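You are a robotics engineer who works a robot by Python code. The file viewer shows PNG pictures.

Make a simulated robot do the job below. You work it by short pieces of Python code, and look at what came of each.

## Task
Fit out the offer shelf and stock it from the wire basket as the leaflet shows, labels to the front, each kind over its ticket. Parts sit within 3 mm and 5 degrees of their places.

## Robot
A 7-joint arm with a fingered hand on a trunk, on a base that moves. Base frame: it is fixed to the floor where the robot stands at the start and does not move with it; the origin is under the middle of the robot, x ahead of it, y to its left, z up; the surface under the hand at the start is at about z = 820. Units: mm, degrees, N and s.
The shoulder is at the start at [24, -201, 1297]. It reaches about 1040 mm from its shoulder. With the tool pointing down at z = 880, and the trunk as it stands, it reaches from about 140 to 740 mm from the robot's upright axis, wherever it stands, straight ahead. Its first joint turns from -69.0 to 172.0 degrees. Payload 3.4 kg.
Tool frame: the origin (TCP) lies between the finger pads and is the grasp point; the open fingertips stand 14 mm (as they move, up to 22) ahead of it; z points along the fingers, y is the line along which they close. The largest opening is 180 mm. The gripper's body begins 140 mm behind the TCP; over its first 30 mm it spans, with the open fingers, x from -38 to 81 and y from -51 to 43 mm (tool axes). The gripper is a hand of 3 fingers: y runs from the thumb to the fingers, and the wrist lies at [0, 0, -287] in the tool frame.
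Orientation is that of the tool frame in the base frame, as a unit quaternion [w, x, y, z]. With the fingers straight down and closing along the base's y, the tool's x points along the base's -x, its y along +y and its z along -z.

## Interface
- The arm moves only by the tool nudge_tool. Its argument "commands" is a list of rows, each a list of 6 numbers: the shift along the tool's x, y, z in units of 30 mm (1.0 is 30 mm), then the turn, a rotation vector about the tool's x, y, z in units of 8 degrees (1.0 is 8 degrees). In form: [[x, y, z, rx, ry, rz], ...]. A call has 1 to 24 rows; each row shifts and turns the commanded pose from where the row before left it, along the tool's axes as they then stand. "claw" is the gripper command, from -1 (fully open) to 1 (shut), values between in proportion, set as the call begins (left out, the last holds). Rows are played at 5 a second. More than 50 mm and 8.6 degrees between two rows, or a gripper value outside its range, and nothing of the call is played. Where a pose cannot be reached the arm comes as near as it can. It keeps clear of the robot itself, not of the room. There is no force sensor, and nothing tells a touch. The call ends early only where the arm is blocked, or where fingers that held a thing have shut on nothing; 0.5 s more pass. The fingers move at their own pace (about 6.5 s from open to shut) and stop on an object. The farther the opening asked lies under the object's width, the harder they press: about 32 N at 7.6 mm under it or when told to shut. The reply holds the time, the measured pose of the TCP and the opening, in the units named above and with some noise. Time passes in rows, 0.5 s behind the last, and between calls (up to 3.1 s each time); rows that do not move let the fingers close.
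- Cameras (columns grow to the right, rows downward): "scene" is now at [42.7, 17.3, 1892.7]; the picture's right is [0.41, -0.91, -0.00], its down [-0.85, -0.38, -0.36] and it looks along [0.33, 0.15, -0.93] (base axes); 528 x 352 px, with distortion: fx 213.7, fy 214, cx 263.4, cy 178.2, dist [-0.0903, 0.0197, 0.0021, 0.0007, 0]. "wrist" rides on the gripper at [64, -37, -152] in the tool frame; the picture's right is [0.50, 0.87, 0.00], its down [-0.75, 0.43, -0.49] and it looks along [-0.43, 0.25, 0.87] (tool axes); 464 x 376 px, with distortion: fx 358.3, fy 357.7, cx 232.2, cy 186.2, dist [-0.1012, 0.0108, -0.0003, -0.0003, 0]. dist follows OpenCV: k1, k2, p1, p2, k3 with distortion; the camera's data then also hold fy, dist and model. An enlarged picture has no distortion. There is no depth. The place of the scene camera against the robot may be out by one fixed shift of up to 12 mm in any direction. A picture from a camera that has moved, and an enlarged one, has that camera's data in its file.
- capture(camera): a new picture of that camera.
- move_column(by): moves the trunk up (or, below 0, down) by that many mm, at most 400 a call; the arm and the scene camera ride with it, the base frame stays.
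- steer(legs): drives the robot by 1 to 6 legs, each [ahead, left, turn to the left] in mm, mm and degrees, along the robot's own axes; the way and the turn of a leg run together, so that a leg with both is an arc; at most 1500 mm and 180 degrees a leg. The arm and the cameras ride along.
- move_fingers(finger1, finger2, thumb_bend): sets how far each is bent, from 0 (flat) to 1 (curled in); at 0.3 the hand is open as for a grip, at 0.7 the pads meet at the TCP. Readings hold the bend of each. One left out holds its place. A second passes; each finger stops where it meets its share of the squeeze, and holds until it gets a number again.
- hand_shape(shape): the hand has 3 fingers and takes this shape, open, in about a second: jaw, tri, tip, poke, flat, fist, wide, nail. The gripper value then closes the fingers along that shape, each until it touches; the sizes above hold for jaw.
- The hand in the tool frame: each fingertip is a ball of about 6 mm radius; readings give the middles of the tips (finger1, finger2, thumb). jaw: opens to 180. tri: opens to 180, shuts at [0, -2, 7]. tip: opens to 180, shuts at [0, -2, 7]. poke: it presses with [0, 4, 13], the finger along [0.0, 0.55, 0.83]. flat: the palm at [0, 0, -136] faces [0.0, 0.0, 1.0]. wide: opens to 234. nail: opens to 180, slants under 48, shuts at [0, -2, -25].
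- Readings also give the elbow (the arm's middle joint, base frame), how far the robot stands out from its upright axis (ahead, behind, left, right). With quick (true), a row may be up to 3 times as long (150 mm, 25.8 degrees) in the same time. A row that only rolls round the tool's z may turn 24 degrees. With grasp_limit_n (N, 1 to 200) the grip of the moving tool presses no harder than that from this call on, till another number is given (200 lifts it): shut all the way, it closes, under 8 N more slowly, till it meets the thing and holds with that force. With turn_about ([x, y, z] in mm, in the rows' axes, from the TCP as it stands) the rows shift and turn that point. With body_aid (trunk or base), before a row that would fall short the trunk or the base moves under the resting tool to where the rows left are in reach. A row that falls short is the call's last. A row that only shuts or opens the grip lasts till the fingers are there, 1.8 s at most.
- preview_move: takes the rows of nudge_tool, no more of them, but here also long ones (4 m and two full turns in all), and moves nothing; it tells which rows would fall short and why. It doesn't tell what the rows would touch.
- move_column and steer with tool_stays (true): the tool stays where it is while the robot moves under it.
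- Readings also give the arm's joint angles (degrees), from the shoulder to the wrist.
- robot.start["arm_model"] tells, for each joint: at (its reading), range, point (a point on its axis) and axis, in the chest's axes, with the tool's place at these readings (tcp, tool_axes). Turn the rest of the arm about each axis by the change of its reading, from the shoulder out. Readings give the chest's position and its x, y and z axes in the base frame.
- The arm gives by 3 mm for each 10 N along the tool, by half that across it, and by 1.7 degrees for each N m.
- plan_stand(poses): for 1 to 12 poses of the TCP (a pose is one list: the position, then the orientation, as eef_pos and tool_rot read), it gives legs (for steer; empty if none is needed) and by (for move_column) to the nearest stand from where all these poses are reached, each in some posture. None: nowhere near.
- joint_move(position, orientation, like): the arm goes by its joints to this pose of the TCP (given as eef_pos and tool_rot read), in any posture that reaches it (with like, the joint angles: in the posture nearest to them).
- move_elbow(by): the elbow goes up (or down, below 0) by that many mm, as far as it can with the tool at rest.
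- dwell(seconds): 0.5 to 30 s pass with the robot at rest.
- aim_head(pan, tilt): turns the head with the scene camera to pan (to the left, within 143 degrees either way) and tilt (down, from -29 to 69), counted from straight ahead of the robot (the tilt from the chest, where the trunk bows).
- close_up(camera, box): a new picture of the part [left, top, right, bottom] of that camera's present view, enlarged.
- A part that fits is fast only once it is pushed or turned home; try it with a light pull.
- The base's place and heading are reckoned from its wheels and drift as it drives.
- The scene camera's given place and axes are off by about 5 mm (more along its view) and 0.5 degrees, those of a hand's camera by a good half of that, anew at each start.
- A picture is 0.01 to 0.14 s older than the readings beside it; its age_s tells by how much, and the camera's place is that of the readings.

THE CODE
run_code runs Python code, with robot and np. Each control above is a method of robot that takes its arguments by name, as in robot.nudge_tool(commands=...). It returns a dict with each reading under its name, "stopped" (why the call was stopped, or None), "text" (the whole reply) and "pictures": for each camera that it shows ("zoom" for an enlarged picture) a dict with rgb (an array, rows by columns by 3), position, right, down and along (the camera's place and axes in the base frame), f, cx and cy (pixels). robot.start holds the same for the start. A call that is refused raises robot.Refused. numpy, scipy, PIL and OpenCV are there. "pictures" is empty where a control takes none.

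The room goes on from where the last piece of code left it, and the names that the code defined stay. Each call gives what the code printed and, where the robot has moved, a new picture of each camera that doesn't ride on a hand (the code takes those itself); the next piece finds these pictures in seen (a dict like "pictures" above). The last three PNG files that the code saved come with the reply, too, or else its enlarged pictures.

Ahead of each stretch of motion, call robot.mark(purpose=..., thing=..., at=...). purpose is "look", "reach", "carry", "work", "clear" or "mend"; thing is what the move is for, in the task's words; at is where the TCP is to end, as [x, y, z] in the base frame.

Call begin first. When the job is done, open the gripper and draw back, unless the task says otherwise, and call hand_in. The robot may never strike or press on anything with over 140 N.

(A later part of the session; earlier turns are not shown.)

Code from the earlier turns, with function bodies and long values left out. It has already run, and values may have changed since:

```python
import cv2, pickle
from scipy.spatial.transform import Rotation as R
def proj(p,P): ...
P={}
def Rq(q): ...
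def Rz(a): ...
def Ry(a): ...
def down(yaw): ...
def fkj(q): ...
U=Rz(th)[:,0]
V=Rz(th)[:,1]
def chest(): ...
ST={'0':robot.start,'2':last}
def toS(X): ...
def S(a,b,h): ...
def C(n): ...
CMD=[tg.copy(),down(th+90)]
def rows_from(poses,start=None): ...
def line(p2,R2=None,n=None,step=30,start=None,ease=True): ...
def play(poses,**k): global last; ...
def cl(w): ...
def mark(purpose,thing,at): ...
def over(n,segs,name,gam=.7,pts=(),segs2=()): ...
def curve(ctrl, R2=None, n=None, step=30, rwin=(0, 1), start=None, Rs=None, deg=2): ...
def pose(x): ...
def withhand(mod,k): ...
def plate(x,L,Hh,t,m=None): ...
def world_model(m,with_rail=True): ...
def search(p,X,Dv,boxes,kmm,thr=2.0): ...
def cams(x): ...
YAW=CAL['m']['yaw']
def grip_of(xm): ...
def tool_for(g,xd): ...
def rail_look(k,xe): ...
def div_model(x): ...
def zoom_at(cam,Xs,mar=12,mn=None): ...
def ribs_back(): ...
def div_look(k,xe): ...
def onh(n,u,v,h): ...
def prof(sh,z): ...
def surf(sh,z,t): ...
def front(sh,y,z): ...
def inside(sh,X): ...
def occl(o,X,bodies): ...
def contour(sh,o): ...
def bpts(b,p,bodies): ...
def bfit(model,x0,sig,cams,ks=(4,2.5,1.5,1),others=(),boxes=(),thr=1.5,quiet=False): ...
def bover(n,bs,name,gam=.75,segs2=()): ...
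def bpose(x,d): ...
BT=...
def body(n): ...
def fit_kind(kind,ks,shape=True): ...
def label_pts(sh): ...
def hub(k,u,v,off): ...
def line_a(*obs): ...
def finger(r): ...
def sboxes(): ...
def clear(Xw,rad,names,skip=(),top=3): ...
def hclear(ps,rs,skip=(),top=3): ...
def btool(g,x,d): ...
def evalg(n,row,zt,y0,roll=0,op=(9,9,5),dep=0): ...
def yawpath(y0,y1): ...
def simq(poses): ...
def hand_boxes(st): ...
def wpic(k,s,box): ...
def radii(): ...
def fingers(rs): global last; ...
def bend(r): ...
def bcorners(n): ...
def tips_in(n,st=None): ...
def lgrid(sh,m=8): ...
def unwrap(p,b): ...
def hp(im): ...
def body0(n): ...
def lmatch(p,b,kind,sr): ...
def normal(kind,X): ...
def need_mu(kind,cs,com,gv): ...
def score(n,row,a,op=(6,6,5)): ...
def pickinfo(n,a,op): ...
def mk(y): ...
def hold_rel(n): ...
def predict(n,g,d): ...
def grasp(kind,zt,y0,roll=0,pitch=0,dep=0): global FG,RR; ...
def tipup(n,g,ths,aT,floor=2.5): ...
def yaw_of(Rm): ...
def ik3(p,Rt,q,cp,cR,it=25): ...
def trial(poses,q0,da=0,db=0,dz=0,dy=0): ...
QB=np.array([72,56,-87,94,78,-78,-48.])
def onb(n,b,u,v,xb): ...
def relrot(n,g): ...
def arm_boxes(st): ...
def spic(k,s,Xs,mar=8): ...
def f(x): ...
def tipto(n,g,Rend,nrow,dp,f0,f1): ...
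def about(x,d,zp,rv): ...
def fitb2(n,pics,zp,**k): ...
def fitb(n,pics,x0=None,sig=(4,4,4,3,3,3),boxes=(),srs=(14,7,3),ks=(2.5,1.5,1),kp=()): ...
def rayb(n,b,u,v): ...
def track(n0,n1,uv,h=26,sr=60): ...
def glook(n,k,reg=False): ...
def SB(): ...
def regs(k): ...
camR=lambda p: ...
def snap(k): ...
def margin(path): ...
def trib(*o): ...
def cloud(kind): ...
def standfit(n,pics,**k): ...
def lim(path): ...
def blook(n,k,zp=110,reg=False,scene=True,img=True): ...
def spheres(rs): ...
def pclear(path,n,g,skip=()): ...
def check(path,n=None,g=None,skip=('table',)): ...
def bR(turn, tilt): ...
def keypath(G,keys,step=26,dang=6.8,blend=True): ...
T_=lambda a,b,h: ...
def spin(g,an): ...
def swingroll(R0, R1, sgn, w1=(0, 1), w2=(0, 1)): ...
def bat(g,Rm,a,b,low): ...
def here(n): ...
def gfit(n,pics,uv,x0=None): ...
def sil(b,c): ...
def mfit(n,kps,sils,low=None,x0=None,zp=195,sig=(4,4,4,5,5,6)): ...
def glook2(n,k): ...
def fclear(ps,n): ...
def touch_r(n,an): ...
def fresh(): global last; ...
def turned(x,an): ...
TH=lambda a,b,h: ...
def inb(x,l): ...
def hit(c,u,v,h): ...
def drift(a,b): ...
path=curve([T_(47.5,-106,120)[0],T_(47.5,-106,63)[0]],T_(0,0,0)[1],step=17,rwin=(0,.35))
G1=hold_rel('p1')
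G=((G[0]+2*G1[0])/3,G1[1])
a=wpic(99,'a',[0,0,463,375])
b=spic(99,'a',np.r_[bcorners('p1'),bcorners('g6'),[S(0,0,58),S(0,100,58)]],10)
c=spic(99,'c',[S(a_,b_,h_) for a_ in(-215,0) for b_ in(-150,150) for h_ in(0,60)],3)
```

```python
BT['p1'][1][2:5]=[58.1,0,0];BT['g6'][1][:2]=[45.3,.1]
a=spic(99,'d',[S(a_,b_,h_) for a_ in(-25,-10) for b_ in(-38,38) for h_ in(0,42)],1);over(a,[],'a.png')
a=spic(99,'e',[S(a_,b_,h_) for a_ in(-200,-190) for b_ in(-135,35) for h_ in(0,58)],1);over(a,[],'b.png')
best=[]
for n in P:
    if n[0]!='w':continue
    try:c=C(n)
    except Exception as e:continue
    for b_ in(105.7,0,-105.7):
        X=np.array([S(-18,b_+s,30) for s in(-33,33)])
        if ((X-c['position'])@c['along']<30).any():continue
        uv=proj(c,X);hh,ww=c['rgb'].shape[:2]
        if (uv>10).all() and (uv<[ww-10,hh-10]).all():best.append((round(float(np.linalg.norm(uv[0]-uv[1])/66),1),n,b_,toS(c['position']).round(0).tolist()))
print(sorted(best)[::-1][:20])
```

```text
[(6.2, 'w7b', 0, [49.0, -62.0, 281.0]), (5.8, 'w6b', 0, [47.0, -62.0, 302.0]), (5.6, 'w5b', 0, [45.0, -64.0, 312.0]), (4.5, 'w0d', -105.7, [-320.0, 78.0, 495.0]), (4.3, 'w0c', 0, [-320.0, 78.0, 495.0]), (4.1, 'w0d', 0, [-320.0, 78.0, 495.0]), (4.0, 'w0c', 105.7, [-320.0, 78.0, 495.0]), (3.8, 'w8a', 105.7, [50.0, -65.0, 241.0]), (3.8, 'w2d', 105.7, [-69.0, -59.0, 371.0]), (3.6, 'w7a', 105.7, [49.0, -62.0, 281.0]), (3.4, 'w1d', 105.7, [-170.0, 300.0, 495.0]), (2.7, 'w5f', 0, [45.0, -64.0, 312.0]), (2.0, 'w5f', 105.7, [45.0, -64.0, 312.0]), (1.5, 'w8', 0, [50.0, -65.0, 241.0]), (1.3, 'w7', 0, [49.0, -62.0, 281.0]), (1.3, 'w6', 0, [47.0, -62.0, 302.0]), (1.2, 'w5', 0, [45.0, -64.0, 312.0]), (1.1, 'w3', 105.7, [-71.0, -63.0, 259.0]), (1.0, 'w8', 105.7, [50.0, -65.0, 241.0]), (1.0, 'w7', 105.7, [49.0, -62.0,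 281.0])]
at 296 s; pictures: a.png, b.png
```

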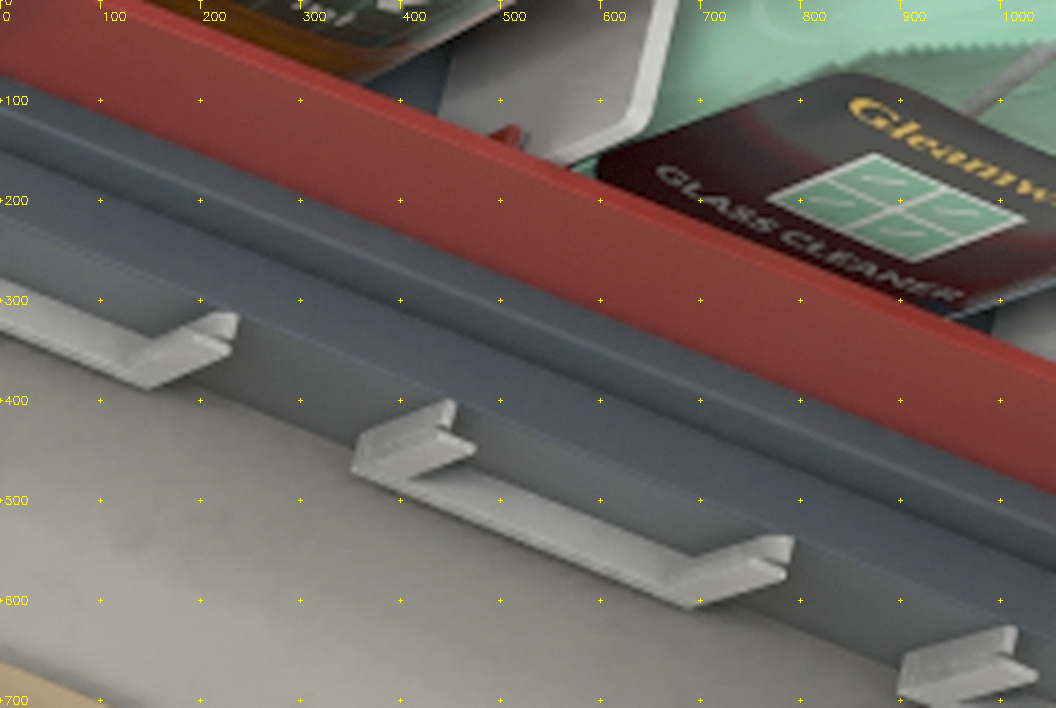

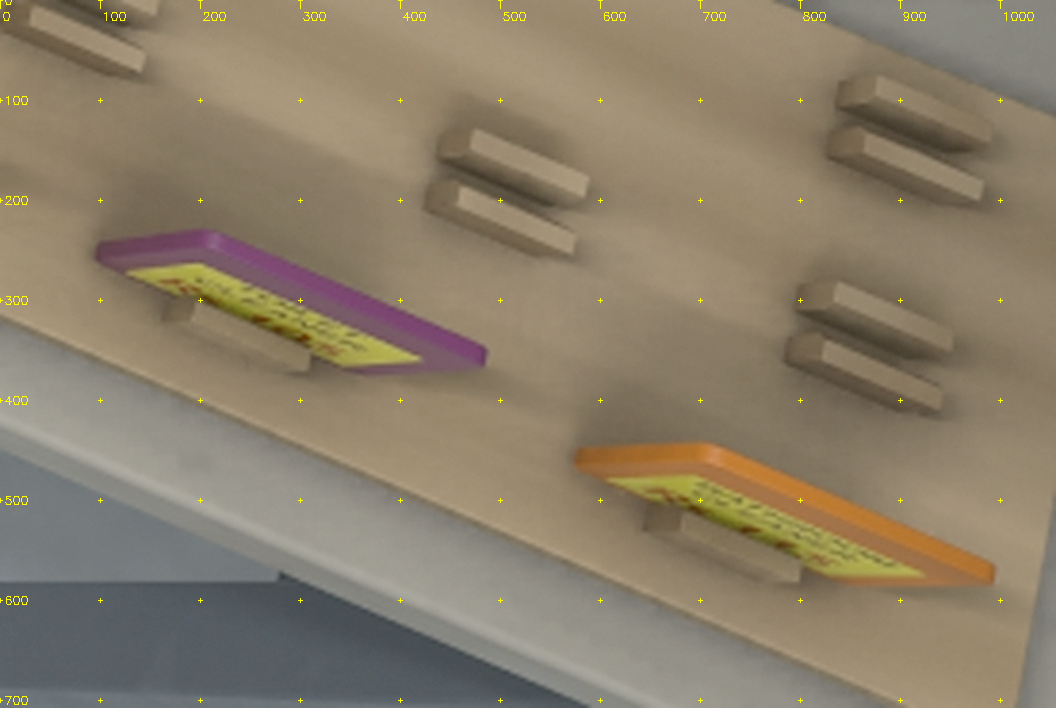

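```python
def crop(n,Xs,mar,sc,segs=(),gam=.7):
    c=C(n);uv=proj(c,np.array(Xs));hh,ww=c['rgb'].shape[:2];lo=np.maximum(uv.min(0)-mar,0).astype(int);hi=np.minimum(uv.max(0)+mar,[ww,hh]).astype(int)
    q=dict(c);q['rgb']=cv2.resize(c['rgb'][lo[1]:hi[1],lo[0]:hi[0]],None,fx=sc,fy=sc,interpolation=cv2.INTER_CUBIC);q['f']=c['f']*sc
    if 'fy' in q:q['fy']=c['fy']*sc
    q['cx']=(c['cx']-lo[0]+.5)*sc-.5;q['cy']=(c['cy']-lo[1]+.5)*sc-.5;return q
def holder(b0,d):
    wo,wi,wl,af,ai,ht,hl,hb=d;E=[];B=[];Rm=Rz(YAW);t=S(0,b0,0);f=lambda a,b,h:Rm@[a,b,h]+t
    for s in(1,-1):
        E+=[(f(af,s*wo,hb),f(af,s*wo,ht-2)),(f(af,s*wl,hl),f(af,s*wl,ht-2)),(f(-13.5,s*wo,hb),f(-13.5,s*wo,ht-2)),(f(ai,s*wl,hl),f(ai,s*wl,ht-4)),(f(-13.5,s*wi,hl),f(-13.5,s*wi,ht-4))]
        B+=[(Rm,t,(af,min(s*wo,s*wi),hb),(-13.5,max(s*wo,s*wi),ht)),(Rm,t,(af,min(s*wo,s*wl),hb),(ai,max(s*wo,s*wl),ht))]
    E+=[(f(af,-wo,hb),f(af,wo,hb)),(f(af,-wl,hl),f(af,wl,hl)),(f(-13.5,-wi,hl),f(-13.5,wi,hl))];B+=[(Rm,t,(af,-wo,hb),(-13.5,wo,hl))]
    return E,B
HD=np.array([33,29.6,24,-22,-19,40,12,9.])
hp_=lambda b0:[S(a_,b0+b_,h_) for a_ in(-25,-10) for b_ in(-36,36) for h_ in(5,42)]
for n,b0,sc,f in(('w7b',0,2,'a.png'),('w0c',0,2.5,'b.png'),('w2d',105.7,3,'c.png')):over(crop(n,hp_(b0),15,sc),holder(b0,HD)[0],f)
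```

```text
at 296 s; pictures: a.png, b.png, c.png
```

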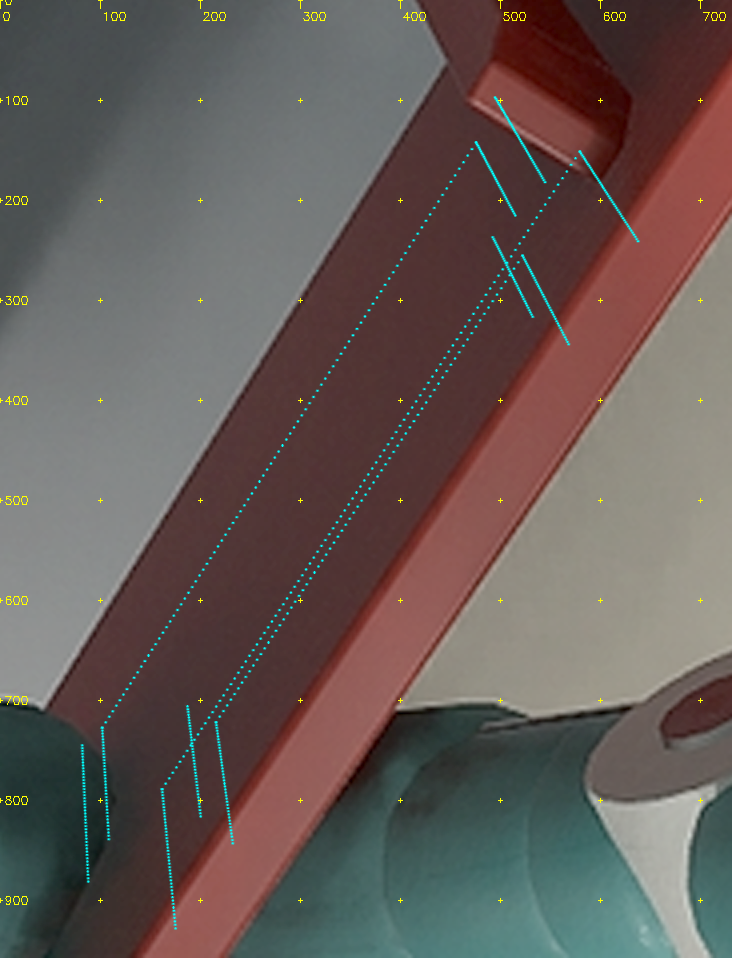

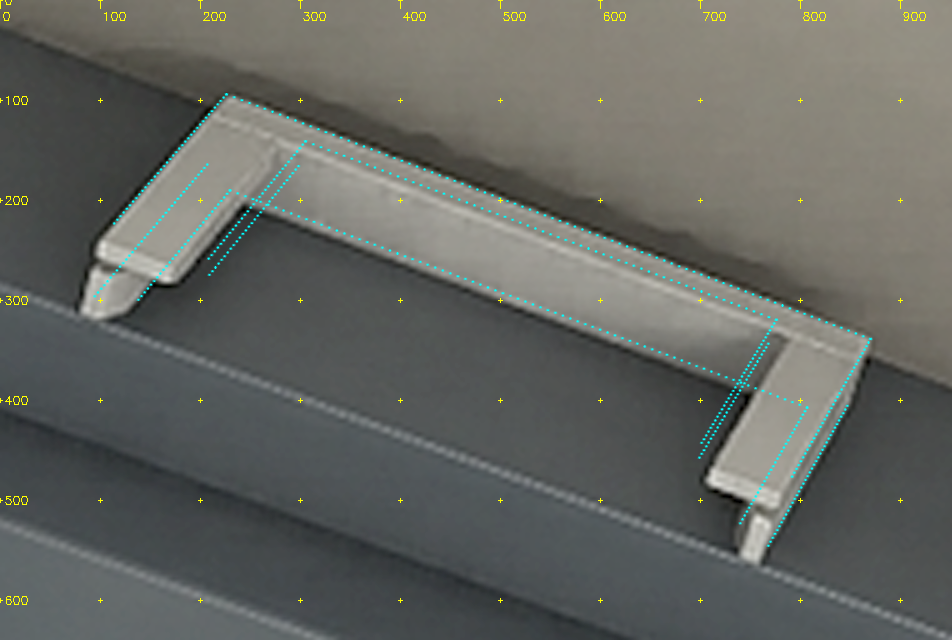

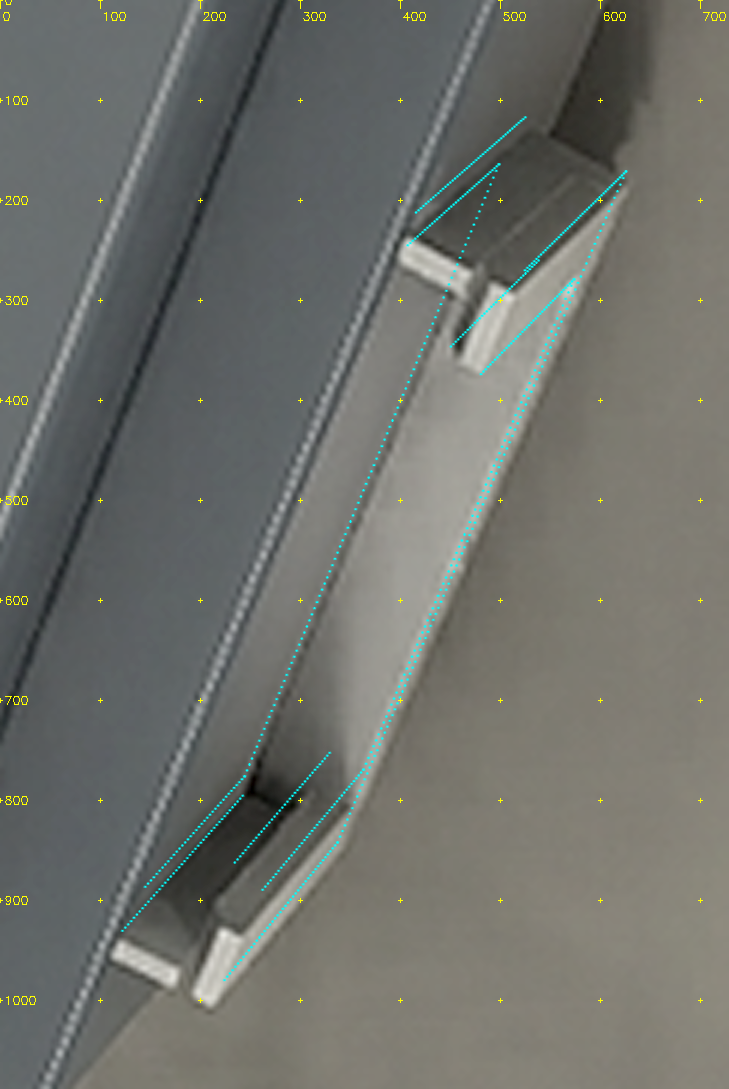

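```python
HD=np.array([33,30.3,25.3,-22.2,-19.7,41,11.5,9.])
def armpts(q,cp,cR):
    a,b,pts,J=fkj(np.array(q,float));ax=J[3:].T;ax=ax/np.linalg.norm(ax,axis=1)[:,None];return np.array(pts)@cR.T+cp,ax@cR.T
def wristsegs(st):
    pts,ax=armpts(st['joint angles'],np.array(st['chest position']),np.array(st['chest axes']).T);W=np.array(st['eef_pos'])-287*Rq(st['tool_rot'])[:,2];n=ax[5];u=ax[4];v=np.cross(n,u);E=[]
    for d,r in((-60,50),(60,50),(130,50),(-130,20)):
        c=[W+n*d+r*(np.cos(t)*u+np.sin(t)*v) for t in np.linspace(0,2*np.pi,17)];E+=list(zip(c,c[1:]))
    return E+[(W-n*130,W+n*130),(W,W-u*330)]
over('s89a',wristsegs(ST['89']),'a.png');over('s53a',wristsegs(ST['53']),'b.png')
c=spic(99,'f',[CMD[0]-CMD[1][:,2]*287+np.array(d)*170 for d in([1,1,0],[-1,-1,0],[1,-1,0],[-1,1,0])],2);over(c,wristsegs(ST['99']),'c.png')
```

```text
at 296 s; pictures: a.png, b.png, c.png
```

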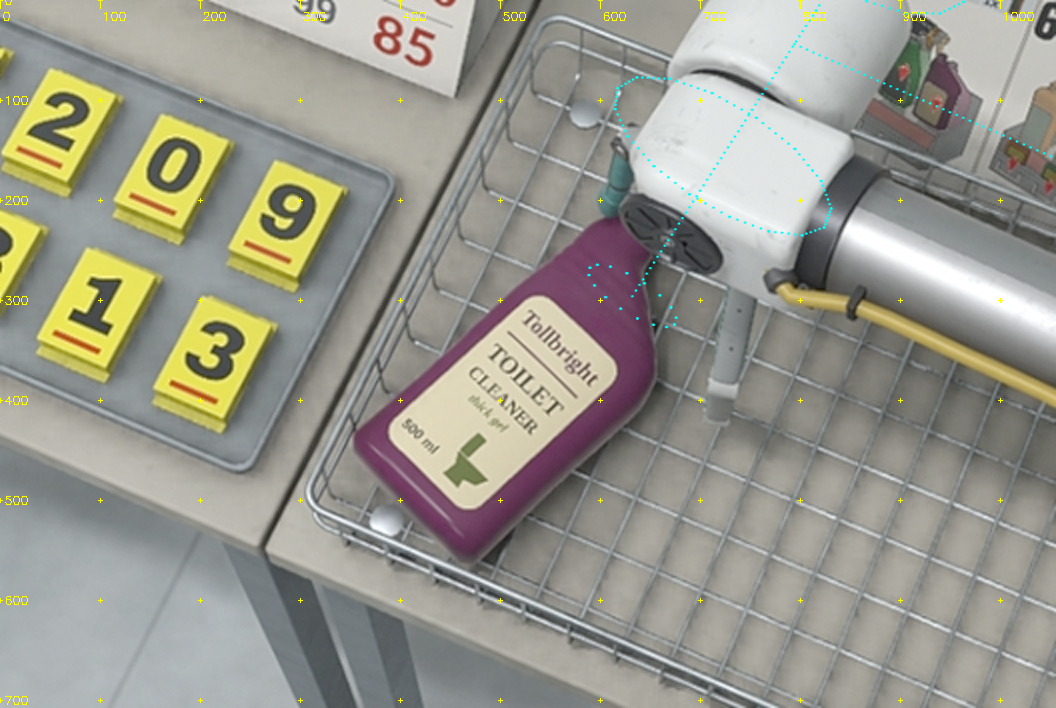

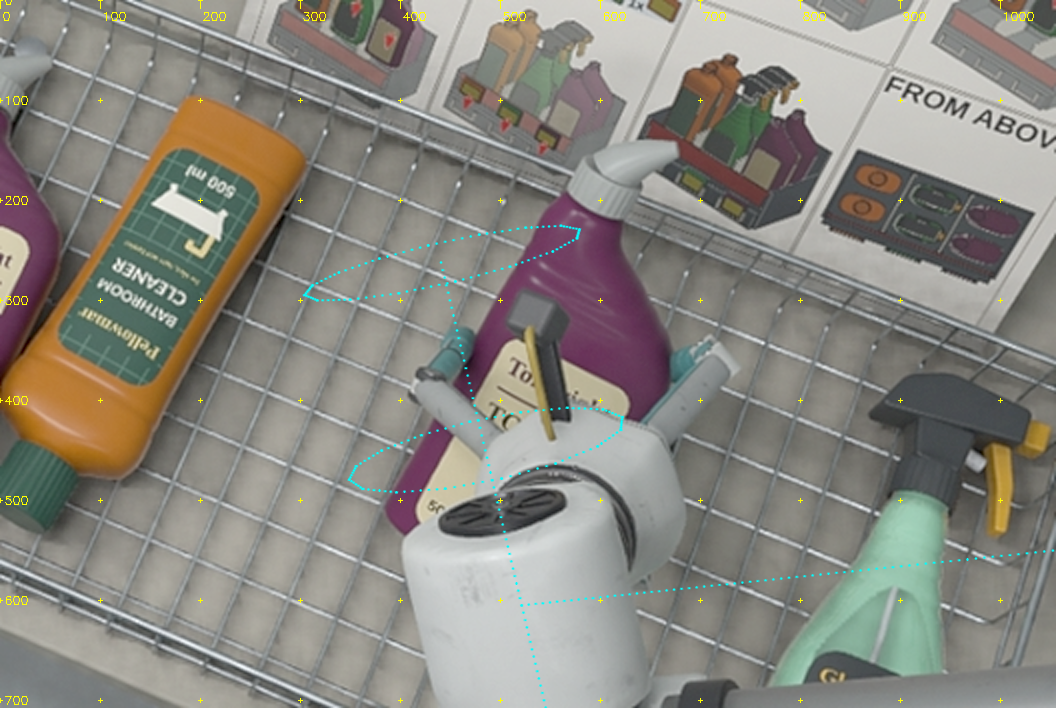

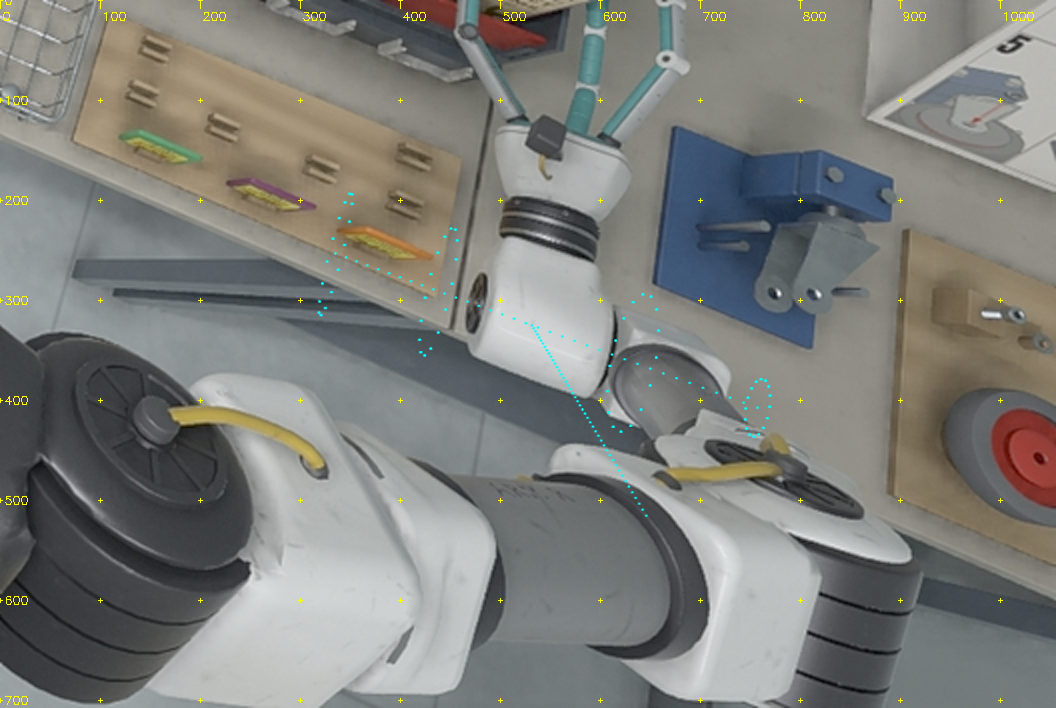

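```python
def armclear(q,ps):
    c=chest();pts,ax=armpts(q[:7],c['cp'],c['cR']);W=ps[0]-287*ps[1][:,2];n=ax[5];F=W-66*n
    X=[W+n*d for d in(-60,-30,0)]+[F-ax[4]*d for d in range(40,320,40)]+[pts[3],pts[4]];Rr=[60]*3+[48]*7+[95,85]
    return clear(np.array(X),np.array(Rr),np.array(['wrist']*3+['fore']*7+['elbow']*2),top=1)[0]
RT=lambda t:Rz(YAW)@Ry(-t)@down(-90)
PIN=np.array([0,-2.3,7])
def PP(a,b,h,t):return S(a,b,h)-RT(t)@PIN,RT(t)
p0=toS(CMD[0]);A=[(S(*(p0+d)),CMD[1].copy()) for d in([-3,1.5,1],[-16,2,4],[-38,2,9],[-62,4,14])]
pre=PP(-197,-99.9,80,12)
B=curve([S(-90,-125,195),S(-190,-103,150),pre[0]],Rs=swingroll(CMD[1],pre[1],1),step=30,rwin=(0,.92),start=A[-1])
path=A+B;print(check(path));qs=simq(path)
for ps,q in list(zip(path,qs))[::2]:print(toS(ps[0]).round(0),hclear(ps,None,top=1),armclear(q,ps),q[:8])
for b0 in(105.7,0,-105.7):
  for t,h in((8,84),(12,84),(12,54),(16,54)):
    ps=PP(-16.6,b0,h,t);q=trial([pre]+line(*ps,n=8,start=pre),qs[-1,:7])[-1];print(b0,t,h,hclear(ps,np.array([8.5,8.5,8.5]),top=3),armclear(q,ps),q[:9])
```

```text
swing 79.0 roll 281
rows 49 lim (np.float64(24.6), np.float64(8.2)) preview True joints (np.float64(353.0), array([ 0.,  0., 32., 48., 39., 45.,  0.])) (0.5, 'p1', 'f22')
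True
[  40. -138.  178.] [(0.5, 'p1', 'f22')] (110.0, 'table', 'wrist') [  47.   70. -115.   51.  -90.  -67.  -78.    0.]
[   5. -138.  186.] [(14.4, 'p1', 'f22')] (122.7, 'table', 'wrist') [  44.   74. -114.   57.  -91.  -68.  -81.    0.]
[ -24. -135.  191.] [(38.4, 'p1', 'f22')] (140.8, 'table', 'wrist') [  42.   78. -112.   62.  -92.  -69.  -79.    0.]
[ -34. -134.  191.] [(45.8, 'wallR', 'f22')] (154.9, 'table', 'wrist') [  42.   81. -111.   65.  -94.  -66.  -72.    0.]
[ -43. -132.  191.] [(51.7, 'wallR', 'f22')] (170.5, 'table', 'wrist') [  41.   84. -109.   69.  -96.  -63.  -63.    0.]
[ -53. -131.  191.] [(60.6, 'wallR', 'f22')] (187.2, 'table', 'wrist') [  41.   86. -108.   72.  -97.  -59.  -53.    0.]
[ -62. -129.  191.] [(71.8, 'wallR', 'f22')] (204.6, 'table', 'wrist') [  41.   89. -106.   75.  -99.  -55.  -41.    0.]
[ -72. -127.  190.] [(75.4, 'p1', 'th2')] (222.2, 'table', 'wrist') [  41.   92. -104.   79. -102.  -50.  -28.    0.]
[ -81. -126.  189.] [(76.1, 'p1', 'th2')] (239.8, 'table', 'wrist') [  40.   95. -102.   82. -104.  -45.  -13.    0.]
[ -90. -124.  187.] [(78.9, 'p1', 'th2')] (257.0, 'table', 'wrist') [  39.   97.  -99.   85. -107.  -39.    3.    0.]
[-100. -122.  186.] [(86.2, 'p1', 'th2')] (273.4, 'table', 'wrist') [  37.  100.  -96.   87. -110.  -33.   21.    0.]
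[-109. -120.  183.] [(91.9, 'p1', 'th2')] (288.7, 'table', 'wrist') [  34.  102.  -91.   90. -114.  -28.   40.    0.]
[-118. -119.  181.] [(100.2, 'p1', 'th2')] (302.8, 'table', 'wrist') [  30.  104.  -85.   92. -118.  -22.   60.    0.]
[-127. -117.  178.] [(113.0, 'p1', 'th2')] (315.3, 'table', 'wrist') [  22.  105.  -77.   94. -122.  -18.   82.    0.]
[-136. -115.  174.] [(127.0, 'wallR', 'th2')] (326.0, 'table', 'wrist') [  10.  107.  -67.   95. -124.  -15.  103.    0.]
[-145. -113.  170.] [(131.7, 'table', 'f12')] (334.9, 'table', 'wrist') [  -3.  110.  -57.   96. -124.  -15.  123.    0.]
[-153. -111.  166.] [(131.4, 'table', 'f12')] (341.6, 'table', 'wrist') [ -16.  114.  -49.   96. -121.  -16.  140.    0.]
[-161. -109.  160.] [(130.6, 'table', 'th2')] (345.8, 'table', 'wrist') [ -28.  119.  -43.   96. -116.  -18.  156.    0.]
[-168. -108.  154.] [(115.9, 'table', 'th2')] (347.8, 'table', 'wrist') [ -38.  125.  -41.   95. -112.  -22.  171.    0.]
[-174. -106.  146.] [(104.3, 'table', 'th2')] (339.9, 'wallR', 'wrist') [-57. 138. -43.  94. -94. -38. 172.  56.]
[-180. -105.  138.] [(95.3, 'table', 'th2')] (328.7, 'wallR', 'wrist') [-65. 145. -45.  93. -91. -43. 172. 142.]
[-185. -103.  130.] [(89.8, 'table', 'th2')] (318.9, 'wallR', 'wrist') [-66. 147. -45.  93. -91. -42. 172. 219.]
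[-189. -102.  120.] [(85.9, 'table', 'th2')] (307.5, 'wallR', 'wrist') [-66. 147. -44.  93. -93. -39. 172. 279.]
[-192. -101.  110.] [(81.8, 'table', 'th2')] (296.8, 'wallR', 'wrist') [-66. 147. -43.  92. -94. -37. 172. 329.]
[-196. -100.   87.] [(65.2, 'table', 'th2')] (280.6, 'wallR', 'wrist') [-66. 147. -40.  91. -93. -33. 172. 353.]
105.7 8 84 [(0.8, 'rail', 'f22'), (9.2, 'divL', 'f21'), (10.9, 'wallL', 'f11')] (24.4, 'g6', 'wrist') [-66. 147. -20.  95. -95. -14. 172. 374.   0.]
105.7 12 84 [(2.8, 'rail', 'f12'), (11.6, 'wallL', 'f11'), (11.8, 'divL', 'f21')] (33.5, 'g6', 'wrist') [-66. 147. -17.  95. -93. -12. 172. 361.   0.]
105.7 12 54 [(0.7, 'rail', 'f21'), (1.8, 'base', 'f22'), (2.8, 'wallL', 'f11')] (19.8, 'g6', 'wrist') [-66. 147. -15.  92. -93.  -9. 172. 362.   0.]
105.7 16 54 [(2.4, 'base', 'f22'), (3.0, 'rail', 'f11'), (5.5, 'wallL', 'f11')] (172.7, 'divL', 'wrist') [-66. 139.  -4.  97. -23.  -4. 162.  51.   0.]
0 8 84 [(0.8, 'rail', 'f22'), (8.9, 'divR', 'f21'), (9.4, 'divL', 'f11')] (18.7, 'g6', 'wrist') [-66. 147. -32.  86. -98. -24. 172. 409.   0.]
0 12 84 [(2.8, 'rail', 'f12'), (11.5, 'divR', 'f21'), (12.0, 'divL', 'f11')] (28.1, 'g6', 'wrist') [-66. 147. -30.  86. -97. -24. 172. 397.   0.]
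0 12 54 [(0.7, 'rail', 'f21'), (1.8, 'base', 'f22'), (6.5, 'divR', 'f20')] (10.5, 'g6', 'wrist') [-66. 147. -28.  83. -97. -21. 172. 407.   0.]
0 16 54 [(2.4, 'base', 'f22'), (3.0, 'rail', 'f11'), (7.4, 'bar', 'th2')] (27.2, 'g6', 'wrist') [-66. 147. -25.  83. -95. -20. 172. 392.   0.]
-105.7 8 84 [(0.8, 'rail', 'f22'), (9.7, 'divR', 'f11'), (10.9, 'wallR', 'f21')] (48.7, 'g6', 'wrist') [ -66.  147.  -43.   75. -102.  -32.  172.  470.    0.]
-105.7 12 84 [(2.8, 'rail', 'f12'), (11.6, 'wallR', 'f21'), (12.3, 'divR', 'f11')] (57.7, 'g6', 'wrist') [ -66.  147.  -41.   75. -101.  -32.  172.  460.    0.]
-105.7 12 54 [(0.7, 'rail', 'f21'), (1.8, 'base', 'f22'), (2.8, 'wallR', 'f21')] (40.8, 'p1', 'wrist') [ -66.  147.  -40.   73. -101.  -29.  172.  476.    0.]
-105.7 16 54 [(2.4, 'base', 'f22'), (3.0, 'rail', 'f11'), (5.5, 'wallR', 'f21')] (54.1, 'p1', 'wrist') [-66. 147. -37.  73. -99. -29. 172. 463.   0.]
at 296 s; pictures: scene
```

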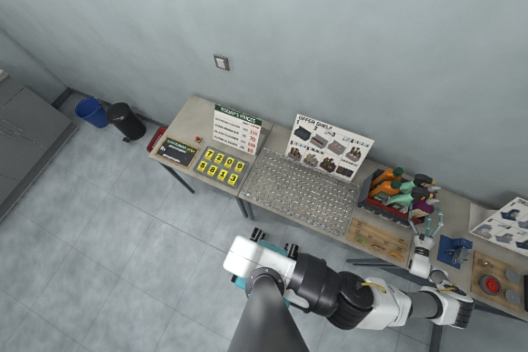

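```python
B=curve([S(-90,-125,195),S(-190,-103,150),pre[0]],Rs=swingroll(CMD[1],pre[1],0),step=30,rwin=(0,.92),start=A[-1])
path=A+B;print(check(path));qs=simq(path);print(RT(0).T@U)
for ps,q in list(zip(path,qs))[::2]:print(toS(ps[0]).round(0),hclear(ps,None,top=1),armclear(q,ps),q[:8])
for a0,b0,h in((-195,-100,50),(-195,0,50),(-195,100,50),(-16.6,105.7,54),(-16.6,0,54),(-16.6,-105.7,54)):
  for t in(12,17):
    ps=PP(a0,b0,h,t);q=simq(path+line(*ps,n=10,start=pre))[-1];print(a0,b0,t,armclear(q,ps),q[:8],toS(q[8:]).round(0))
```

```text
swing 79.0 roll -79
rows 22 lim (np.float64(24.6), np.float64(8.0)) preview True joints (np.float64(0.0), array([10., 16., 32., 43., 14., 45., 66.])) (0.5, 'p1', 'f22')
True
[0. 1. 0.]
[  40. -138.  178.] [(0.5, 'p1', 'f22')] (110.0, 'table', 'wrist') [  47.   70. -115.   51.  -90.  -67.  -78.    0.]
[   5. -138.  186.] [(14.4, 'p1', 'f22')] (122.7, 'table', 'wrist') [  44.   74. -114.   57.  -91.  -68.  -81.    0.]
[ -31. -134.  191.] [(44.5, 'divR', 'th2')] (151.6, 'table', 'wrist') [  43.   80. -112.   65.  -93.  -67.  -86.    0.]
[ -56. -130.  191.] [(61.5, 'divR', 'th2')] (192.6, 'table', 'wrist') [  44.   87. -111.   73.  -98.  -58.  -94.    0.]
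[ -80. -126.  189.] [(82.8, 'p1', 'f12')] (237.3, 'table', 'wrist') [  46.   95. -107.   81. -104.  -45. -102.    0.]
[-103. -122.  185.] [(98.5, 'p1', 'f12')] (279.7, 'table', 'wrist') [  45.  101. -101.   89. -114.  -29. -106.    0.]
[-127. -117.  178.] [(110.3, 'table', 'th2')] (314.7, 'table', 'wrist') [  36.  105.  -86.   95. -132.  -14.  -98.    0.]
[-149. -112.  168.] [(103.3, 'table', 'th2')] (338.7, 'table', 'wrist') [   4.  110.  -58.  100. -148.   -7.  -85.    0.]
[-169. -107.  153.] [(96.8, 'table', 'th2')] (344.0, 'divR', 'wrist') [ -23.  118.  -40.  100. -150.   -7.  -82.    0.]
[-184. -104.  132.] [(90.1, 'table', 'th2')] (313.6, 'divR', 'wrist') [ -41.  126.  -31.   98. -150.  -10.  -83.    0.]
[-194. -101.  104.] [(78.3, 'table', 'th2')] (276.7, 'divR', 'wrist') [ -54.  131.  -26.   95. -149.  -13.  -84.    0.]
-195 -100 12 (243.0, 'divR', 'wrist') [ -64.  129.  -20.   89. -140.  -14.  -93.    0.] [-275.    4.  681.]
-195 -100 17 (262.5, 'divR', 'wrist') [ -58.  121.  -20.   90. -140.  -10. -101.    0.] [-323.  -25.  681.]
-195 0 12 (243.1, 'divR', 'wrist') [ -59.  128.  -13.  103. -134.    2.  -99.    0.] [-285.    1.  696.]
-195 0 17 (260.8, 'divR', 'wrist') [ -52.  117.  -13.  105. -138.    8. -106.    0.] [-349.  -37.  682.]
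-195 100 12 (232.5, 'rimR', 'wrist') [ -62.  122.    1.  114. -134.   22. -101.    0.] [-304.  -16.  674.]
-195 100 17 (230.8, 'rimF', 'wrist') [ -59.  110.    4.  117. -140.   28. -106.    0.] [-370.  -52.  644.]
-16.6 105.7 12 (25.1, 'o2', 'wrist') [ -66.  147.   -3.   93. -151.   -3.  -50.   93.] [-192.   98.  706.]
-16.6 105.7 17 (33.6, 'o2', 'wrist') [ -66.  147.   -1.   93. -126.    1.  -83.   56.] [-192.   99.  707.]
-16.6 0 12 (10.7, 'g6', 'wrist') [ -66.  147.   -7.   83. -161.  -12.  -50.   79.] [-193.   96.  706.]
-16.6 0 17 (26.1, 'g6', 'wrist') [ -66.  147.   -7.   84. -142.   -9.  -72.   76.] [-195.   94.  705.]
-16.6 -105.7 12 (14.0, 'g6', 'wrist') [ -66.  141.   -7.   69. -164.  -23.  -53.  137.] [-216.   64.  696.]
-16.6 -105.7 17 (34.5, 'g6', 'wrist') [ -66.  137.   -4.   72. -163.  -18.  -60.  114.] [-232.   44.  689.]
at 296 s; pictures: scene
```

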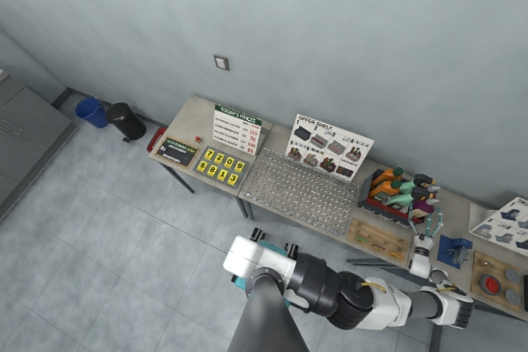

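```python
print(trial([pre],QB))
f0=swingroll(CMD[1],pre[1],0)
def side(am):
    def f(t):
        Rm=f0(t);ax=np.cross(Rm[:,2],V);ax/=np.linalg.norm(ax);return R.from_rotvec(ax*np.radians(am)*np.sin(np.pi*t**1.6)).as_matrix()@Rm
    return f
tour=[PP(-195,-100,50,12),PP(-150,-40,100,12),PP(-20,105.7,90,12),PP(-16.6,105.7,54,16),PP(-100,103,100,12),PP(-195,100,50,12),PP(-20,0,90,12),PP(-16.6,0,54,16),PP(-195,0,50,12),PP(-20,-105.7,90,12),PP(-16.6,-105.7,54,16)]
tp=[];s_=pre
for ps in tour:tp+=line(*ps,n=5,start=s_);s_=ps
for am in(-20,-35,30):
    B=curve([S(-90,-125,195),S(-190,-103,150),pre[0]],Rs=side(am),step=30,rwin=(0,.97),start=A[-1]);path=A+B;qs=simq(path+tp);print(am,len(path))
    print(qs[3:len(path):3,:8].astype(int))
    for ps,q in zip(tour,qs[len(path)+4::5]):print('  ',toS(ps[0]).round(0),armclear(q,ps),q[:8],toS(q[8:]).round(0))
```

```text
[[  48.   99.  -95.  110.   72.  -33.   21.    0.   34. -523.  -75.  621.]]
swing 79.0 roll -79
-20 25
[[  43   77 -113   60  -91  -70  -82    0]
 [  43   87 -111   74  -94  -59  -97    0]
 [  43   96 -107   89  -88  -43 -121    0]
 [  40  102 -104  103  -63  -33 -163    0]
 [ -37  119  -48  112  -42  -44 -172    3]
 [ -48  132  -44  110  -47  -33 -170    0]
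 [ -18  111  -45   98  -80    9 -170    0]
 [  41   97  -88   88  -76   32 -172  130]]
   [-194. -100.   57.] (272.8, 'table', 'wrist') [  72.   94. -119.   85.  -78.   32. -172.  130.] [-506.  -76.  590.]
   [-149.  -40.  107.] (276.8, 'divR', 'wrist') [  78.   94. -113.   94.  -92.   43. -172.   40.] [-500.  -75.  591.]
   [-19. 106.  97.] (44.5, 'g6', 'wrist') [  77.   70. -107.   91. -102.   50. -154.    0.] [-348.  -43.  559.]
   [-16. 106.  61.] (44.2, 'g6', 'wrist') [  72.   70. -106.   90. -107.   43. -151.    0.] [-348.  -40.  544.]
   [-99. 103. 107.] (236.1, 'divL', 'wrist') [  73.   81. -104.  105. -108.   51. -149.    0.] [-416.  -66.  571.]
   [-194.  100.   57.] (232.5, 'rimR', 'wrist') [  64.   87. -107.  113. -120.   42. -141.    0.] [-460.  -72.  574.]
   [-19.  -0.  97.] (58.6, 'g6', 'wrist') [  69.   76.  -99.   79.  -91.   49. -172.   18.] [-385.  -56.  555.]
   [-16.   0.  61.] (170.1, 'divR', 'wrist') [  64.   75.  -99.   78.  -92.   39. -172.   16.] [-384.  -53.  542.]
   [-194.    0.   57.] (266.4, 'divR', 'wrist') [  57.   93. -102.  100. -101.   34. -168.    0.] [-493.  -76.  592.]
   [ -19. -106.   97.] (206.3, 'divR', 'wrist') [  54.   76.  -81.   63.  -82.   51. -172.  131.] [-396.  -55.  535.]
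   [ -16. -106.   61.] (176.1, 'divR', 'wrist') [  32.   73.  -57.   61.  -87.   47. -172.  143.] [-410.  -50.  496.]
-35 28
[[  43   77 -113   60  -91  -70  -82    0]
 [  43   87 -111   75  -92  -60  -98    0]
 [  42   95 -108   91  -79  -48 -126    0]
 [  39   98 -105  106  -50  -47 -169    0]
 [ -49  115  -34  117  -23  -64 -172   68]
 [ -65  143  -38  121  -15  -59 -172    0]
 [ -62  145  -43  113  -34  -39 -171    0]
 [ -38  120  -35   98  -86    2 -156    0]
 [  36   97  -84   89  -75   31 -172  131]]
   [-194. -100.   57.] (273.2, 'table', 'wrist') [  69.   94. -117.   85.  -78.   32. -172.  131.] [-505.  -76.  591.]
   [-149.  -40.  107.] (276.8, 'divR', 'wrist') [  75.   94. -110.   94.  -92.   43. -172.   39.] [-499.  -76.  592.]
   [-19. 106.  97.] (45.1, 'g6', 'wrist') [  75.   71. -105.   91. -102.   51. -154.    0.] [-350.  -43.  556.]
   [-16. 106.  61.] (44.3, 'g6', 'wrist') [  70.   70. -104.   90. -107.   43. -151.    0.] [-349.  -41.  542.]
   [-99. 103. 107.] (237.0, 'divL', 'wrist') [  72.   81. -102.  105. -109.   51. -149.    0.] [-417.  -66.  569.]
   [-194.  100.   57.] (232.5, 'rimR', 'wrist') [  63.   87. -105.  113. -120.   42. -141.    0.] [-460.  -72.  574.]
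   [-19.  -0.  97.] (57.5, 'g6', 'wrist') [  68.   76.  -97.   80.  -91.   49. -172.   18.] [-385.  -56.  553.]
   [-16.   0.  61.] (169.9, 'divR', 'wrist') [  63.   75.  -98.   78.  -92.   40. -172.   16.] [-385.  -53.  541.]
   [-194.    0.   57.] (266.6, 'divR', 'wrist') [  57.   93. -101.  100. -101.   34. -168.    0.] [-493.  -76.  592.]
   [ -19. -106.   97.] (206.3, 'divR', 'wrist') [  53.   76.  -81.   63.  -82.   51. -172.  131.] [-396.  -55.  535.]
   [ -16. -106.   61.] (176.1, 'divR', 'wrist') [  32.   73.  -57.   61.  -87.   47. -172.  143.] [-410.  -50.  496.]
30 22
[[  43   77 -113   60  -91  -70  -82    0]
 [  45   87 -111   70 -103  -59  -89    0]
 [  48   95 -103   74 -134  -47  -79    0]
 [  32   96  -79   71 -164  -51  -60   46]
 [ -38  109  -28   75 -164  -49  -71    0]
 [ -46  122  -28   89 -157  -26  -79    0]
 [ -56  129  -23   94 -150  -12  -84    0]]
   [-194. -100.   57.] (242.9, 'divR', 'wrist') [ -63.  128.  -19.   89. -145.  -12.  -89.    0.] [-280.    1.  682.]
   [-149.  -40.  107.] (253.3, 'divR', 'wrist') [ -57.  140.  -21.   98. -136.  -11.  -87.    0.] [-242.   52.  734.]
   [-19. 106.  97.] (48.7, 'o2', 'wrist') [ -66.  147.   -6.   98. -148.   -4.  -52.  107.] [-193.   96.  706.]
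   [-16. 106.  61.] (35.7, 'o2', 'wrist') [ -66.  147.   -0.   95. -146.    2.  -60.   63.] [-191.   98.  707.]
   [-99. 103. 107.] (235.7, 'divL', 'wrist') [ -60.  147.   -7.  108. -133.    3.  -77.   26.] [-206.   96.  738.]
   [-194.  100.   57.] (232.5, 'rimR', 'wrist') [ -62.  126.    0.  115. -139.   20.  -92.    0.] [-284.   -2.  681.]
   [-19.  -0.  97.] (29.1, 'g6', 'wrist') [ -66.  147.  -11.   86. -153.  -15.  -56.   41.] [-195.   94.  706.]
   [-16.   0.  61.] (27.5, 'g6', 'wrist') [ -66.  146.   -4.   86. -159.   -7.  -55.   70.] [-197.   90.  704.]
   [-194.    0.   57.] (242.6, 'divL', 'wrist') [ -60.  129.  -12.  106. -154.    5.  -77.    0.] [-277.    7.  698.]
   [ -19. -106.   97.] (34.6, 'g6', 'wrist') [ -66.  144.  -12.   71. -160.  -25.  -56.   77.] [-207.   75.  700.]
   [ -16. -106.   61.] (29.9, 'g6', 'wrist') [ -66.  137.   -5.   71. -164.  -19.  -57.  117.] [-229.   46.  690.]
at 296 s; pictures: none, as the robot has not moved
```

```python
f0=swingroll(CMD[1],pre[1],1)
for am,pw in((-15,1.6),(-22,1.6),(-30,1.6)):
    B=curve([S(-100,-115,200),S(-190,-85,160),pre[0]],Rs=side(am),step=30,rwin=(0,.97),start=A[-1],n=24);path=A+B;qs=simq(path+tp);print(am,lim(path),min(hclear(p,None,top=1)[0] for p in B))
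    print(qs[3:len(path):3,:8].astype(int));print('max joint step',np.abs(np.diff(qs[:len(path),:7],axis=0)).max(0))
    for ps,q in zip(tour,qs[len(path)+4::5]):print('  ',toS(ps[0]).round(0),armclear(q,ps),q[:8],toS(q[8:]).round(0))
    print(robot.preview_move(commands=rows_from(A[-1:]+B[1:]))['text'])
```

```text
swing 79.0 roll 281
-15 (np.float64(24.6), np.float64(14.8)) (42.2, 'p1', 'f22')
[[  43   77 -113   60  -91  -70  -82    0]
 [  43   85 -111   71  -94  -62  -63    0]
 [  43   93 -108   83  -94  -50  -36    0]
 [  42  100 -104   95  -85  -36   -8    0]
 [  42  105 -103  106  -61  -27    8    0]
 [  38  107 -100  116  -26  -26   17    0]
 [  33  107  -93  119    7  -25   27    0]
 [  25  105  -80  117   44  -24   28    0]
 [  22  100  -73  110   72  -29   23    0]]
max joint step [ 3.  3.  5.  4. 13.  5. 10.]
   [-194. -100.   57.] (272.3, 'table', 'wrist') [ 21.  96. -74. 107.  69. -27.  25.   0.] [-495.  -76.  616.]
   [-149.  -40.  107.] (276.8, 'divR', 'wrist') [ 25.  96. -68. 116.  65. -39.  33.   0.] [-493.  -76.  619.]
   [-19. 106.  97.] (206.2, 'divL', 'wrist') [ 34.  70. -61. 112.  56. -65.  43.   0.] [-399.  -42.  482.]
   [-16. 106.  61.] (176.0, 'divL', 'wrist') [ 30.  69. -63. 109.  48. -57.  46.   0.] [-406.  -39.  469.]
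   [-99. 103. 107.] (250.2, 'divL', 'wrist') [ 26.  82. -62. 124.  51. -58.  51.   0.] [-449.  -66.  536.]
   [-194.  100.   57.] (225.6, 'rimF', 'wrist') [ 14.  89. -70. 128.  32. -45.  65.   0.] [-480.  -73.  568.]
   [-19.  -0.  97.] (205.1, 'divL', 'wrist') [ 33.  75. -58. 102.  66. -58.  28.   0.] [-419.  -55.  509.]
   [-16.   0.  61.] (175.7, 'divL', 'wrist') [ 28.  74. -60. 100.  60. -50.  31.   0.] [-423.  -53.  496.]
   [-194.    0.   57.] (258.4, 'rimF', 'wrist') [ 13.  95. -69. 119.  45. -32.  52.   0.] [-489.  -76.  609.]
   [ -19. -106.   97.] (203.1, 'divR', 'wrist') [ 30.  75. -52.  86.  76. -58.   9.   0.] [-420.  -55.  508.]
   [ -16. -106.   61.] (172.3, 'divR', 'wrist') [ 26.  74. -52.  84.  74. -49.   9.   0.] [-424.  -53.  495.]
every row is in reach
fingertips at the last pose, as now bent (base frame): [[506.0, -343.0, 905.0], [510.0, -405.0, 904.0], [404.0, -387.0, 883.0]]
-22 (np.float64(24.6), np.float64(14.6)) (42.2, 'p1', 'f22')
[[  43   77 -113   60  -91  -70  -82    0]
 [  43   85 -111   72  -94  -62  -64    0]
 [  42   93 -108   84  -91  -51  -39    0]
 [  41  100 -105   98  -76  -39  -18    0]
 [  41  104 -105  111  -46  -36   -7    0]
 [  42  105 -104  120  -18  -39    9    0]
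 [  44  105 -101  122    8  -35   25    0]
 [  41  103  -93  118   43  -30   27    0]
 [  40   99  -88  110   72  -32   21    0]]
max joint step [ 2.  3.  3.  5. 13.  5.  9.]
   [-194. -100.   57.] (271.9, 'table', 'wrist') [ 37.  96. -88. 107.  69. -29.  23.   0.] [-502.  -76.  609.]
   [-149.  -40.  107.] (276.8, 'divR', 'wrist') [ 41.  95. -82. 116.  65. -41.  32.   0.] [-500.  -75.  611.]
   [-19. 106.  97.] (206.2, 'divL', 'wrist') [ 46.  72. -77. 112.  57. -60.  46.   0.] [-388.  -46.  507.]
   [-16. 106.  61.] (176.0, 'divL', 'wrist') [ 41.  71. -78. 109.  49. -53.  50.   0.] [-393.  -44.  493.]
   [-99. 103. 107.] (250.2, 'divL', 'wrist') [ 40.  83. -77. 124.  51. -56.  53.   0.] [-443.  -68.  547.]
   [-194.  100.   57.] (226.5, 'rimF', 'wrist') [ 28.  89. -85. 128.  32. -44.  65.   0.] [-478.  -74.  570.]
   [-19.  -0.  97.] (204.9, 'divL', 'wrist') [ 44.  77. -72. 102.  67. -55.  30.   0.] [-411.  -58.  526.]
   [-16.   0.  61.] (175.8, 'divL', 'wrist') [ 39.  76. -74. 100.  61. -46.  33.   0.] [-414.  -56.  514.]
   [-194.    0.   57.] (258.7, 'rimF', 'wrist') [ 26.  94. -82. 119.  45. -33.  50.   0.] [-495.  -76.  604.]
   [ -19. -106.   97.] (203.1, 'divR', 'wrist') [ 41.  77. -66.  86.  79. -54.  10.   0.] [-413.  -58.  525.]
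   [ -16. -106.   61.] (172.6, 'divR', 'wrist') [ 37.  76. -67.  85.  76. -45.  11.   0.] [-415.  -56.  513.]
every row is in reach
fingertips at the last pose, as now bent (base frame): [[506.0, -343.0, 905.0], [509.0, -405.0, 904.0], [404.0, -387.0, 883.0]]
-30 (np.float64(24.6), np.float64(14.5)) (42.1, 'p1', 'f22')
[[  43   77 -113   60  -91  -70  -82    0]
 [  43   85 -111   72  -93  -62  -65    0]
 [  42   93 -108   86  -87  -51  -43    0]
 [  41   99 -106  101  -66  -43  -28    0]
 [  41  101 -106  115  -35  -48  -17    0]
 [  43  100 -106  123  -13  -54    6    0]
 [  46  103 -104  124    6  -45   29    0]
 [  46  103  -98  119   39  -34   31    0]
 [  45   99  -92  110   72  -33   21    0]]
max joint step [ 2.  3.  3.  5. 13.  5.  9.]
   [-194. -100.   57.] (272.2, 'table', 'wrist') [ 42.  96. -93. 107.  69. -29.  23.   0.] [-504.  -76.  607.]
   [-149.  -40.  107.] (276.8, 'divR', 'wrist') [ 45.  95. -86. 116.  65. -41.  32.   0.] [-501.  -76.  609.]
   [-19. 106.  97.] (206.2, 'divL', 'wrist') [ 50.  72. -81. 112.  58. -59.  47.   0.] [-385.  -47.  514.]
   [-16. 106.  61.] (176.0, 'divL', 'wrist') [ 45.  71. -82. 110.  49. -52.  51.   0.] [-389.  -45.  498.]
   [-99. 103. 107.] (250.2, 'divL', 'wrist') [ 43.  83. -81. 124.  51. -56.  53.   0.] [-441.  -68.  549.]
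   [-194.  100.   57.] (225.6, 'rimF', 'wrist') [ 32.  89. -88. 128.  32. -44.  66.   0.] [-478.  -74.  570.]
   [-19.  -0.  97.] (205.3, 'divL', 'wrist') [ 47.  77. -76. 102.  68. -54.  30.   0.] [-409.  -58.  530.]
   [-16.   0.  61.] (175.8, 'divL', 'wrist') [ 42.  76. -77. 100.  61. -46.  34.   0.] [-412.  -56.  517.]
   [-194.    0.   57.] (258.0, 'rimF', 'wrist') [ 30.  94. -85. 119.  46. -33.  50.   0.] [-496.  -76.  603.]
   [ -19. -106.   97.] (202.8, 'divR', 'wrist') [ 44.  77. -69.  86.  79. -53.  10.   0.] [-412.  -58.  529.]
   [ -16. -106.   61.] (172.8, 'divR', 'wrist') [ 40.  76. -70.  85.  77. -44.  11.   0.] [-414.  -56.  517.]
every row is in reach
fingertips at the last pose, as now bent (base frame): [[506.0, -343.0, 905.0], [509.0, -405.0, 904.0], [404.0, -387.0, 883.0]]
at 296 s; pictures: scene
```

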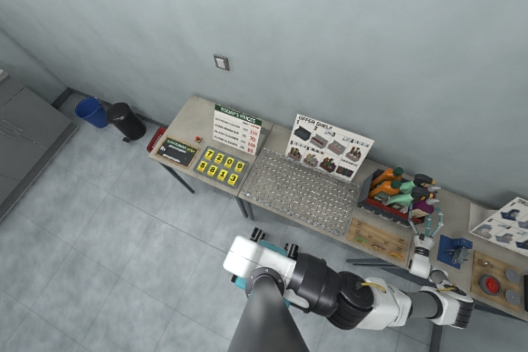

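```python
A=[(S(*(p0+d)),CMD[1].copy()) for d in([-4,.3,0],[-17,.8,2],[-39,2,8],[-62,4,14])]
B=curve([S(-105,-115,200),S(-190,-88,160),pre[0]],Rs=side(-26),step=30,rwin=(0,.97),start=A[-1],n=24)
print([min(fclear(p,'p1')) for p in A])
if play(A):
    mark('reach','orange ticket',PP(-195,-99.9,50,12)[0])
    play(B,claw=cl(28),quick=True)
snap(100);a=wpic(100,'a',[0,0,463,375])
TK=np.array([57.7,49.2,4.3]);tk=lambda x:plate(np.array(x,float),*TK)
XT={'o':np.array([-195,-99.9,56.8,0,0,0]),'p':np.array([-195,0,56.8,0,0,0]),'g':np.array([-195,99.9,56.8,0,0,0])}
over(a,sum([tk(XT[k])[0] for k in XT],[]),'a.png')
b=spic(100,'a',np.r_[bcorners('p1'),bcorners('o4'),bcorners('p5'),[S(-25,160,0),S(-25,-160,0)]],6);regs(100);x=standfit('p1',[b]);bover(b,[body(n) for n in BT],'b.png')
```

```text
[(1.0, 'p1', 'th2'), (2.9, 'p1', 'f22'), (15.2, 'p1', 'f22'), (34.4, 'p1', 'f22')]
t 297.1 stopped None pos [ 668.1 -395.9 1010.1] S [ -17.73 -135.29  188.85] err [ 1.4   0.83 -1.91] rot err [0.43 0.12 0.09] w 96.9 bend [0.56, 0.58, 0.34] tips [[33.1, 18.2, 6.5], [-29.0, 16.6, 6.9], [0.2, -88.2, 6.6]] q [45.2, 77.8, -115.8, 62.3, -90.3, -70.4, -83.5]
t 303.2 stopped None pos [ 488.9 -379.3  907.8] S [-194.49 -101.46   86.55] err [ 1.85 -1.38 -0.78] rot err [ 0.04 -0.19  0.33] w 28.8 bend [0.64, 0.64, 0.64] tips [[17.2, 10.7, 5.8], [-17.9, 9.7, 6.9], [-0.3, -20.4, 7.1]] q [60.1, 99.5, -105.3, 110.9, 69.9, -35.2, 20.4]
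  n [499] med px 0.49 x [-0.17  0.47  0.59 -0.01 -0.01 -0.03] sd [0.88 0.8  0.78 0.04 0.04 0.04]
  p1 ['s100a'] lab [52] edge [212] inl 0.84 x [  49.65 -107.66   58.1     0.     -0.01   -0.55] sd [0.15 0.18 0.05 0.03 0.03 0.32] []
  p1 ['s100a'] lab [51] edge [212] inl 0.84 x [  49.65 -107.66   58.1     0.     -0.01   -0.56] sd [0.15 0.18 0.05 0.03 0.03 0.32] []
at 303 s; pictures: scene, a.png, b.png
```

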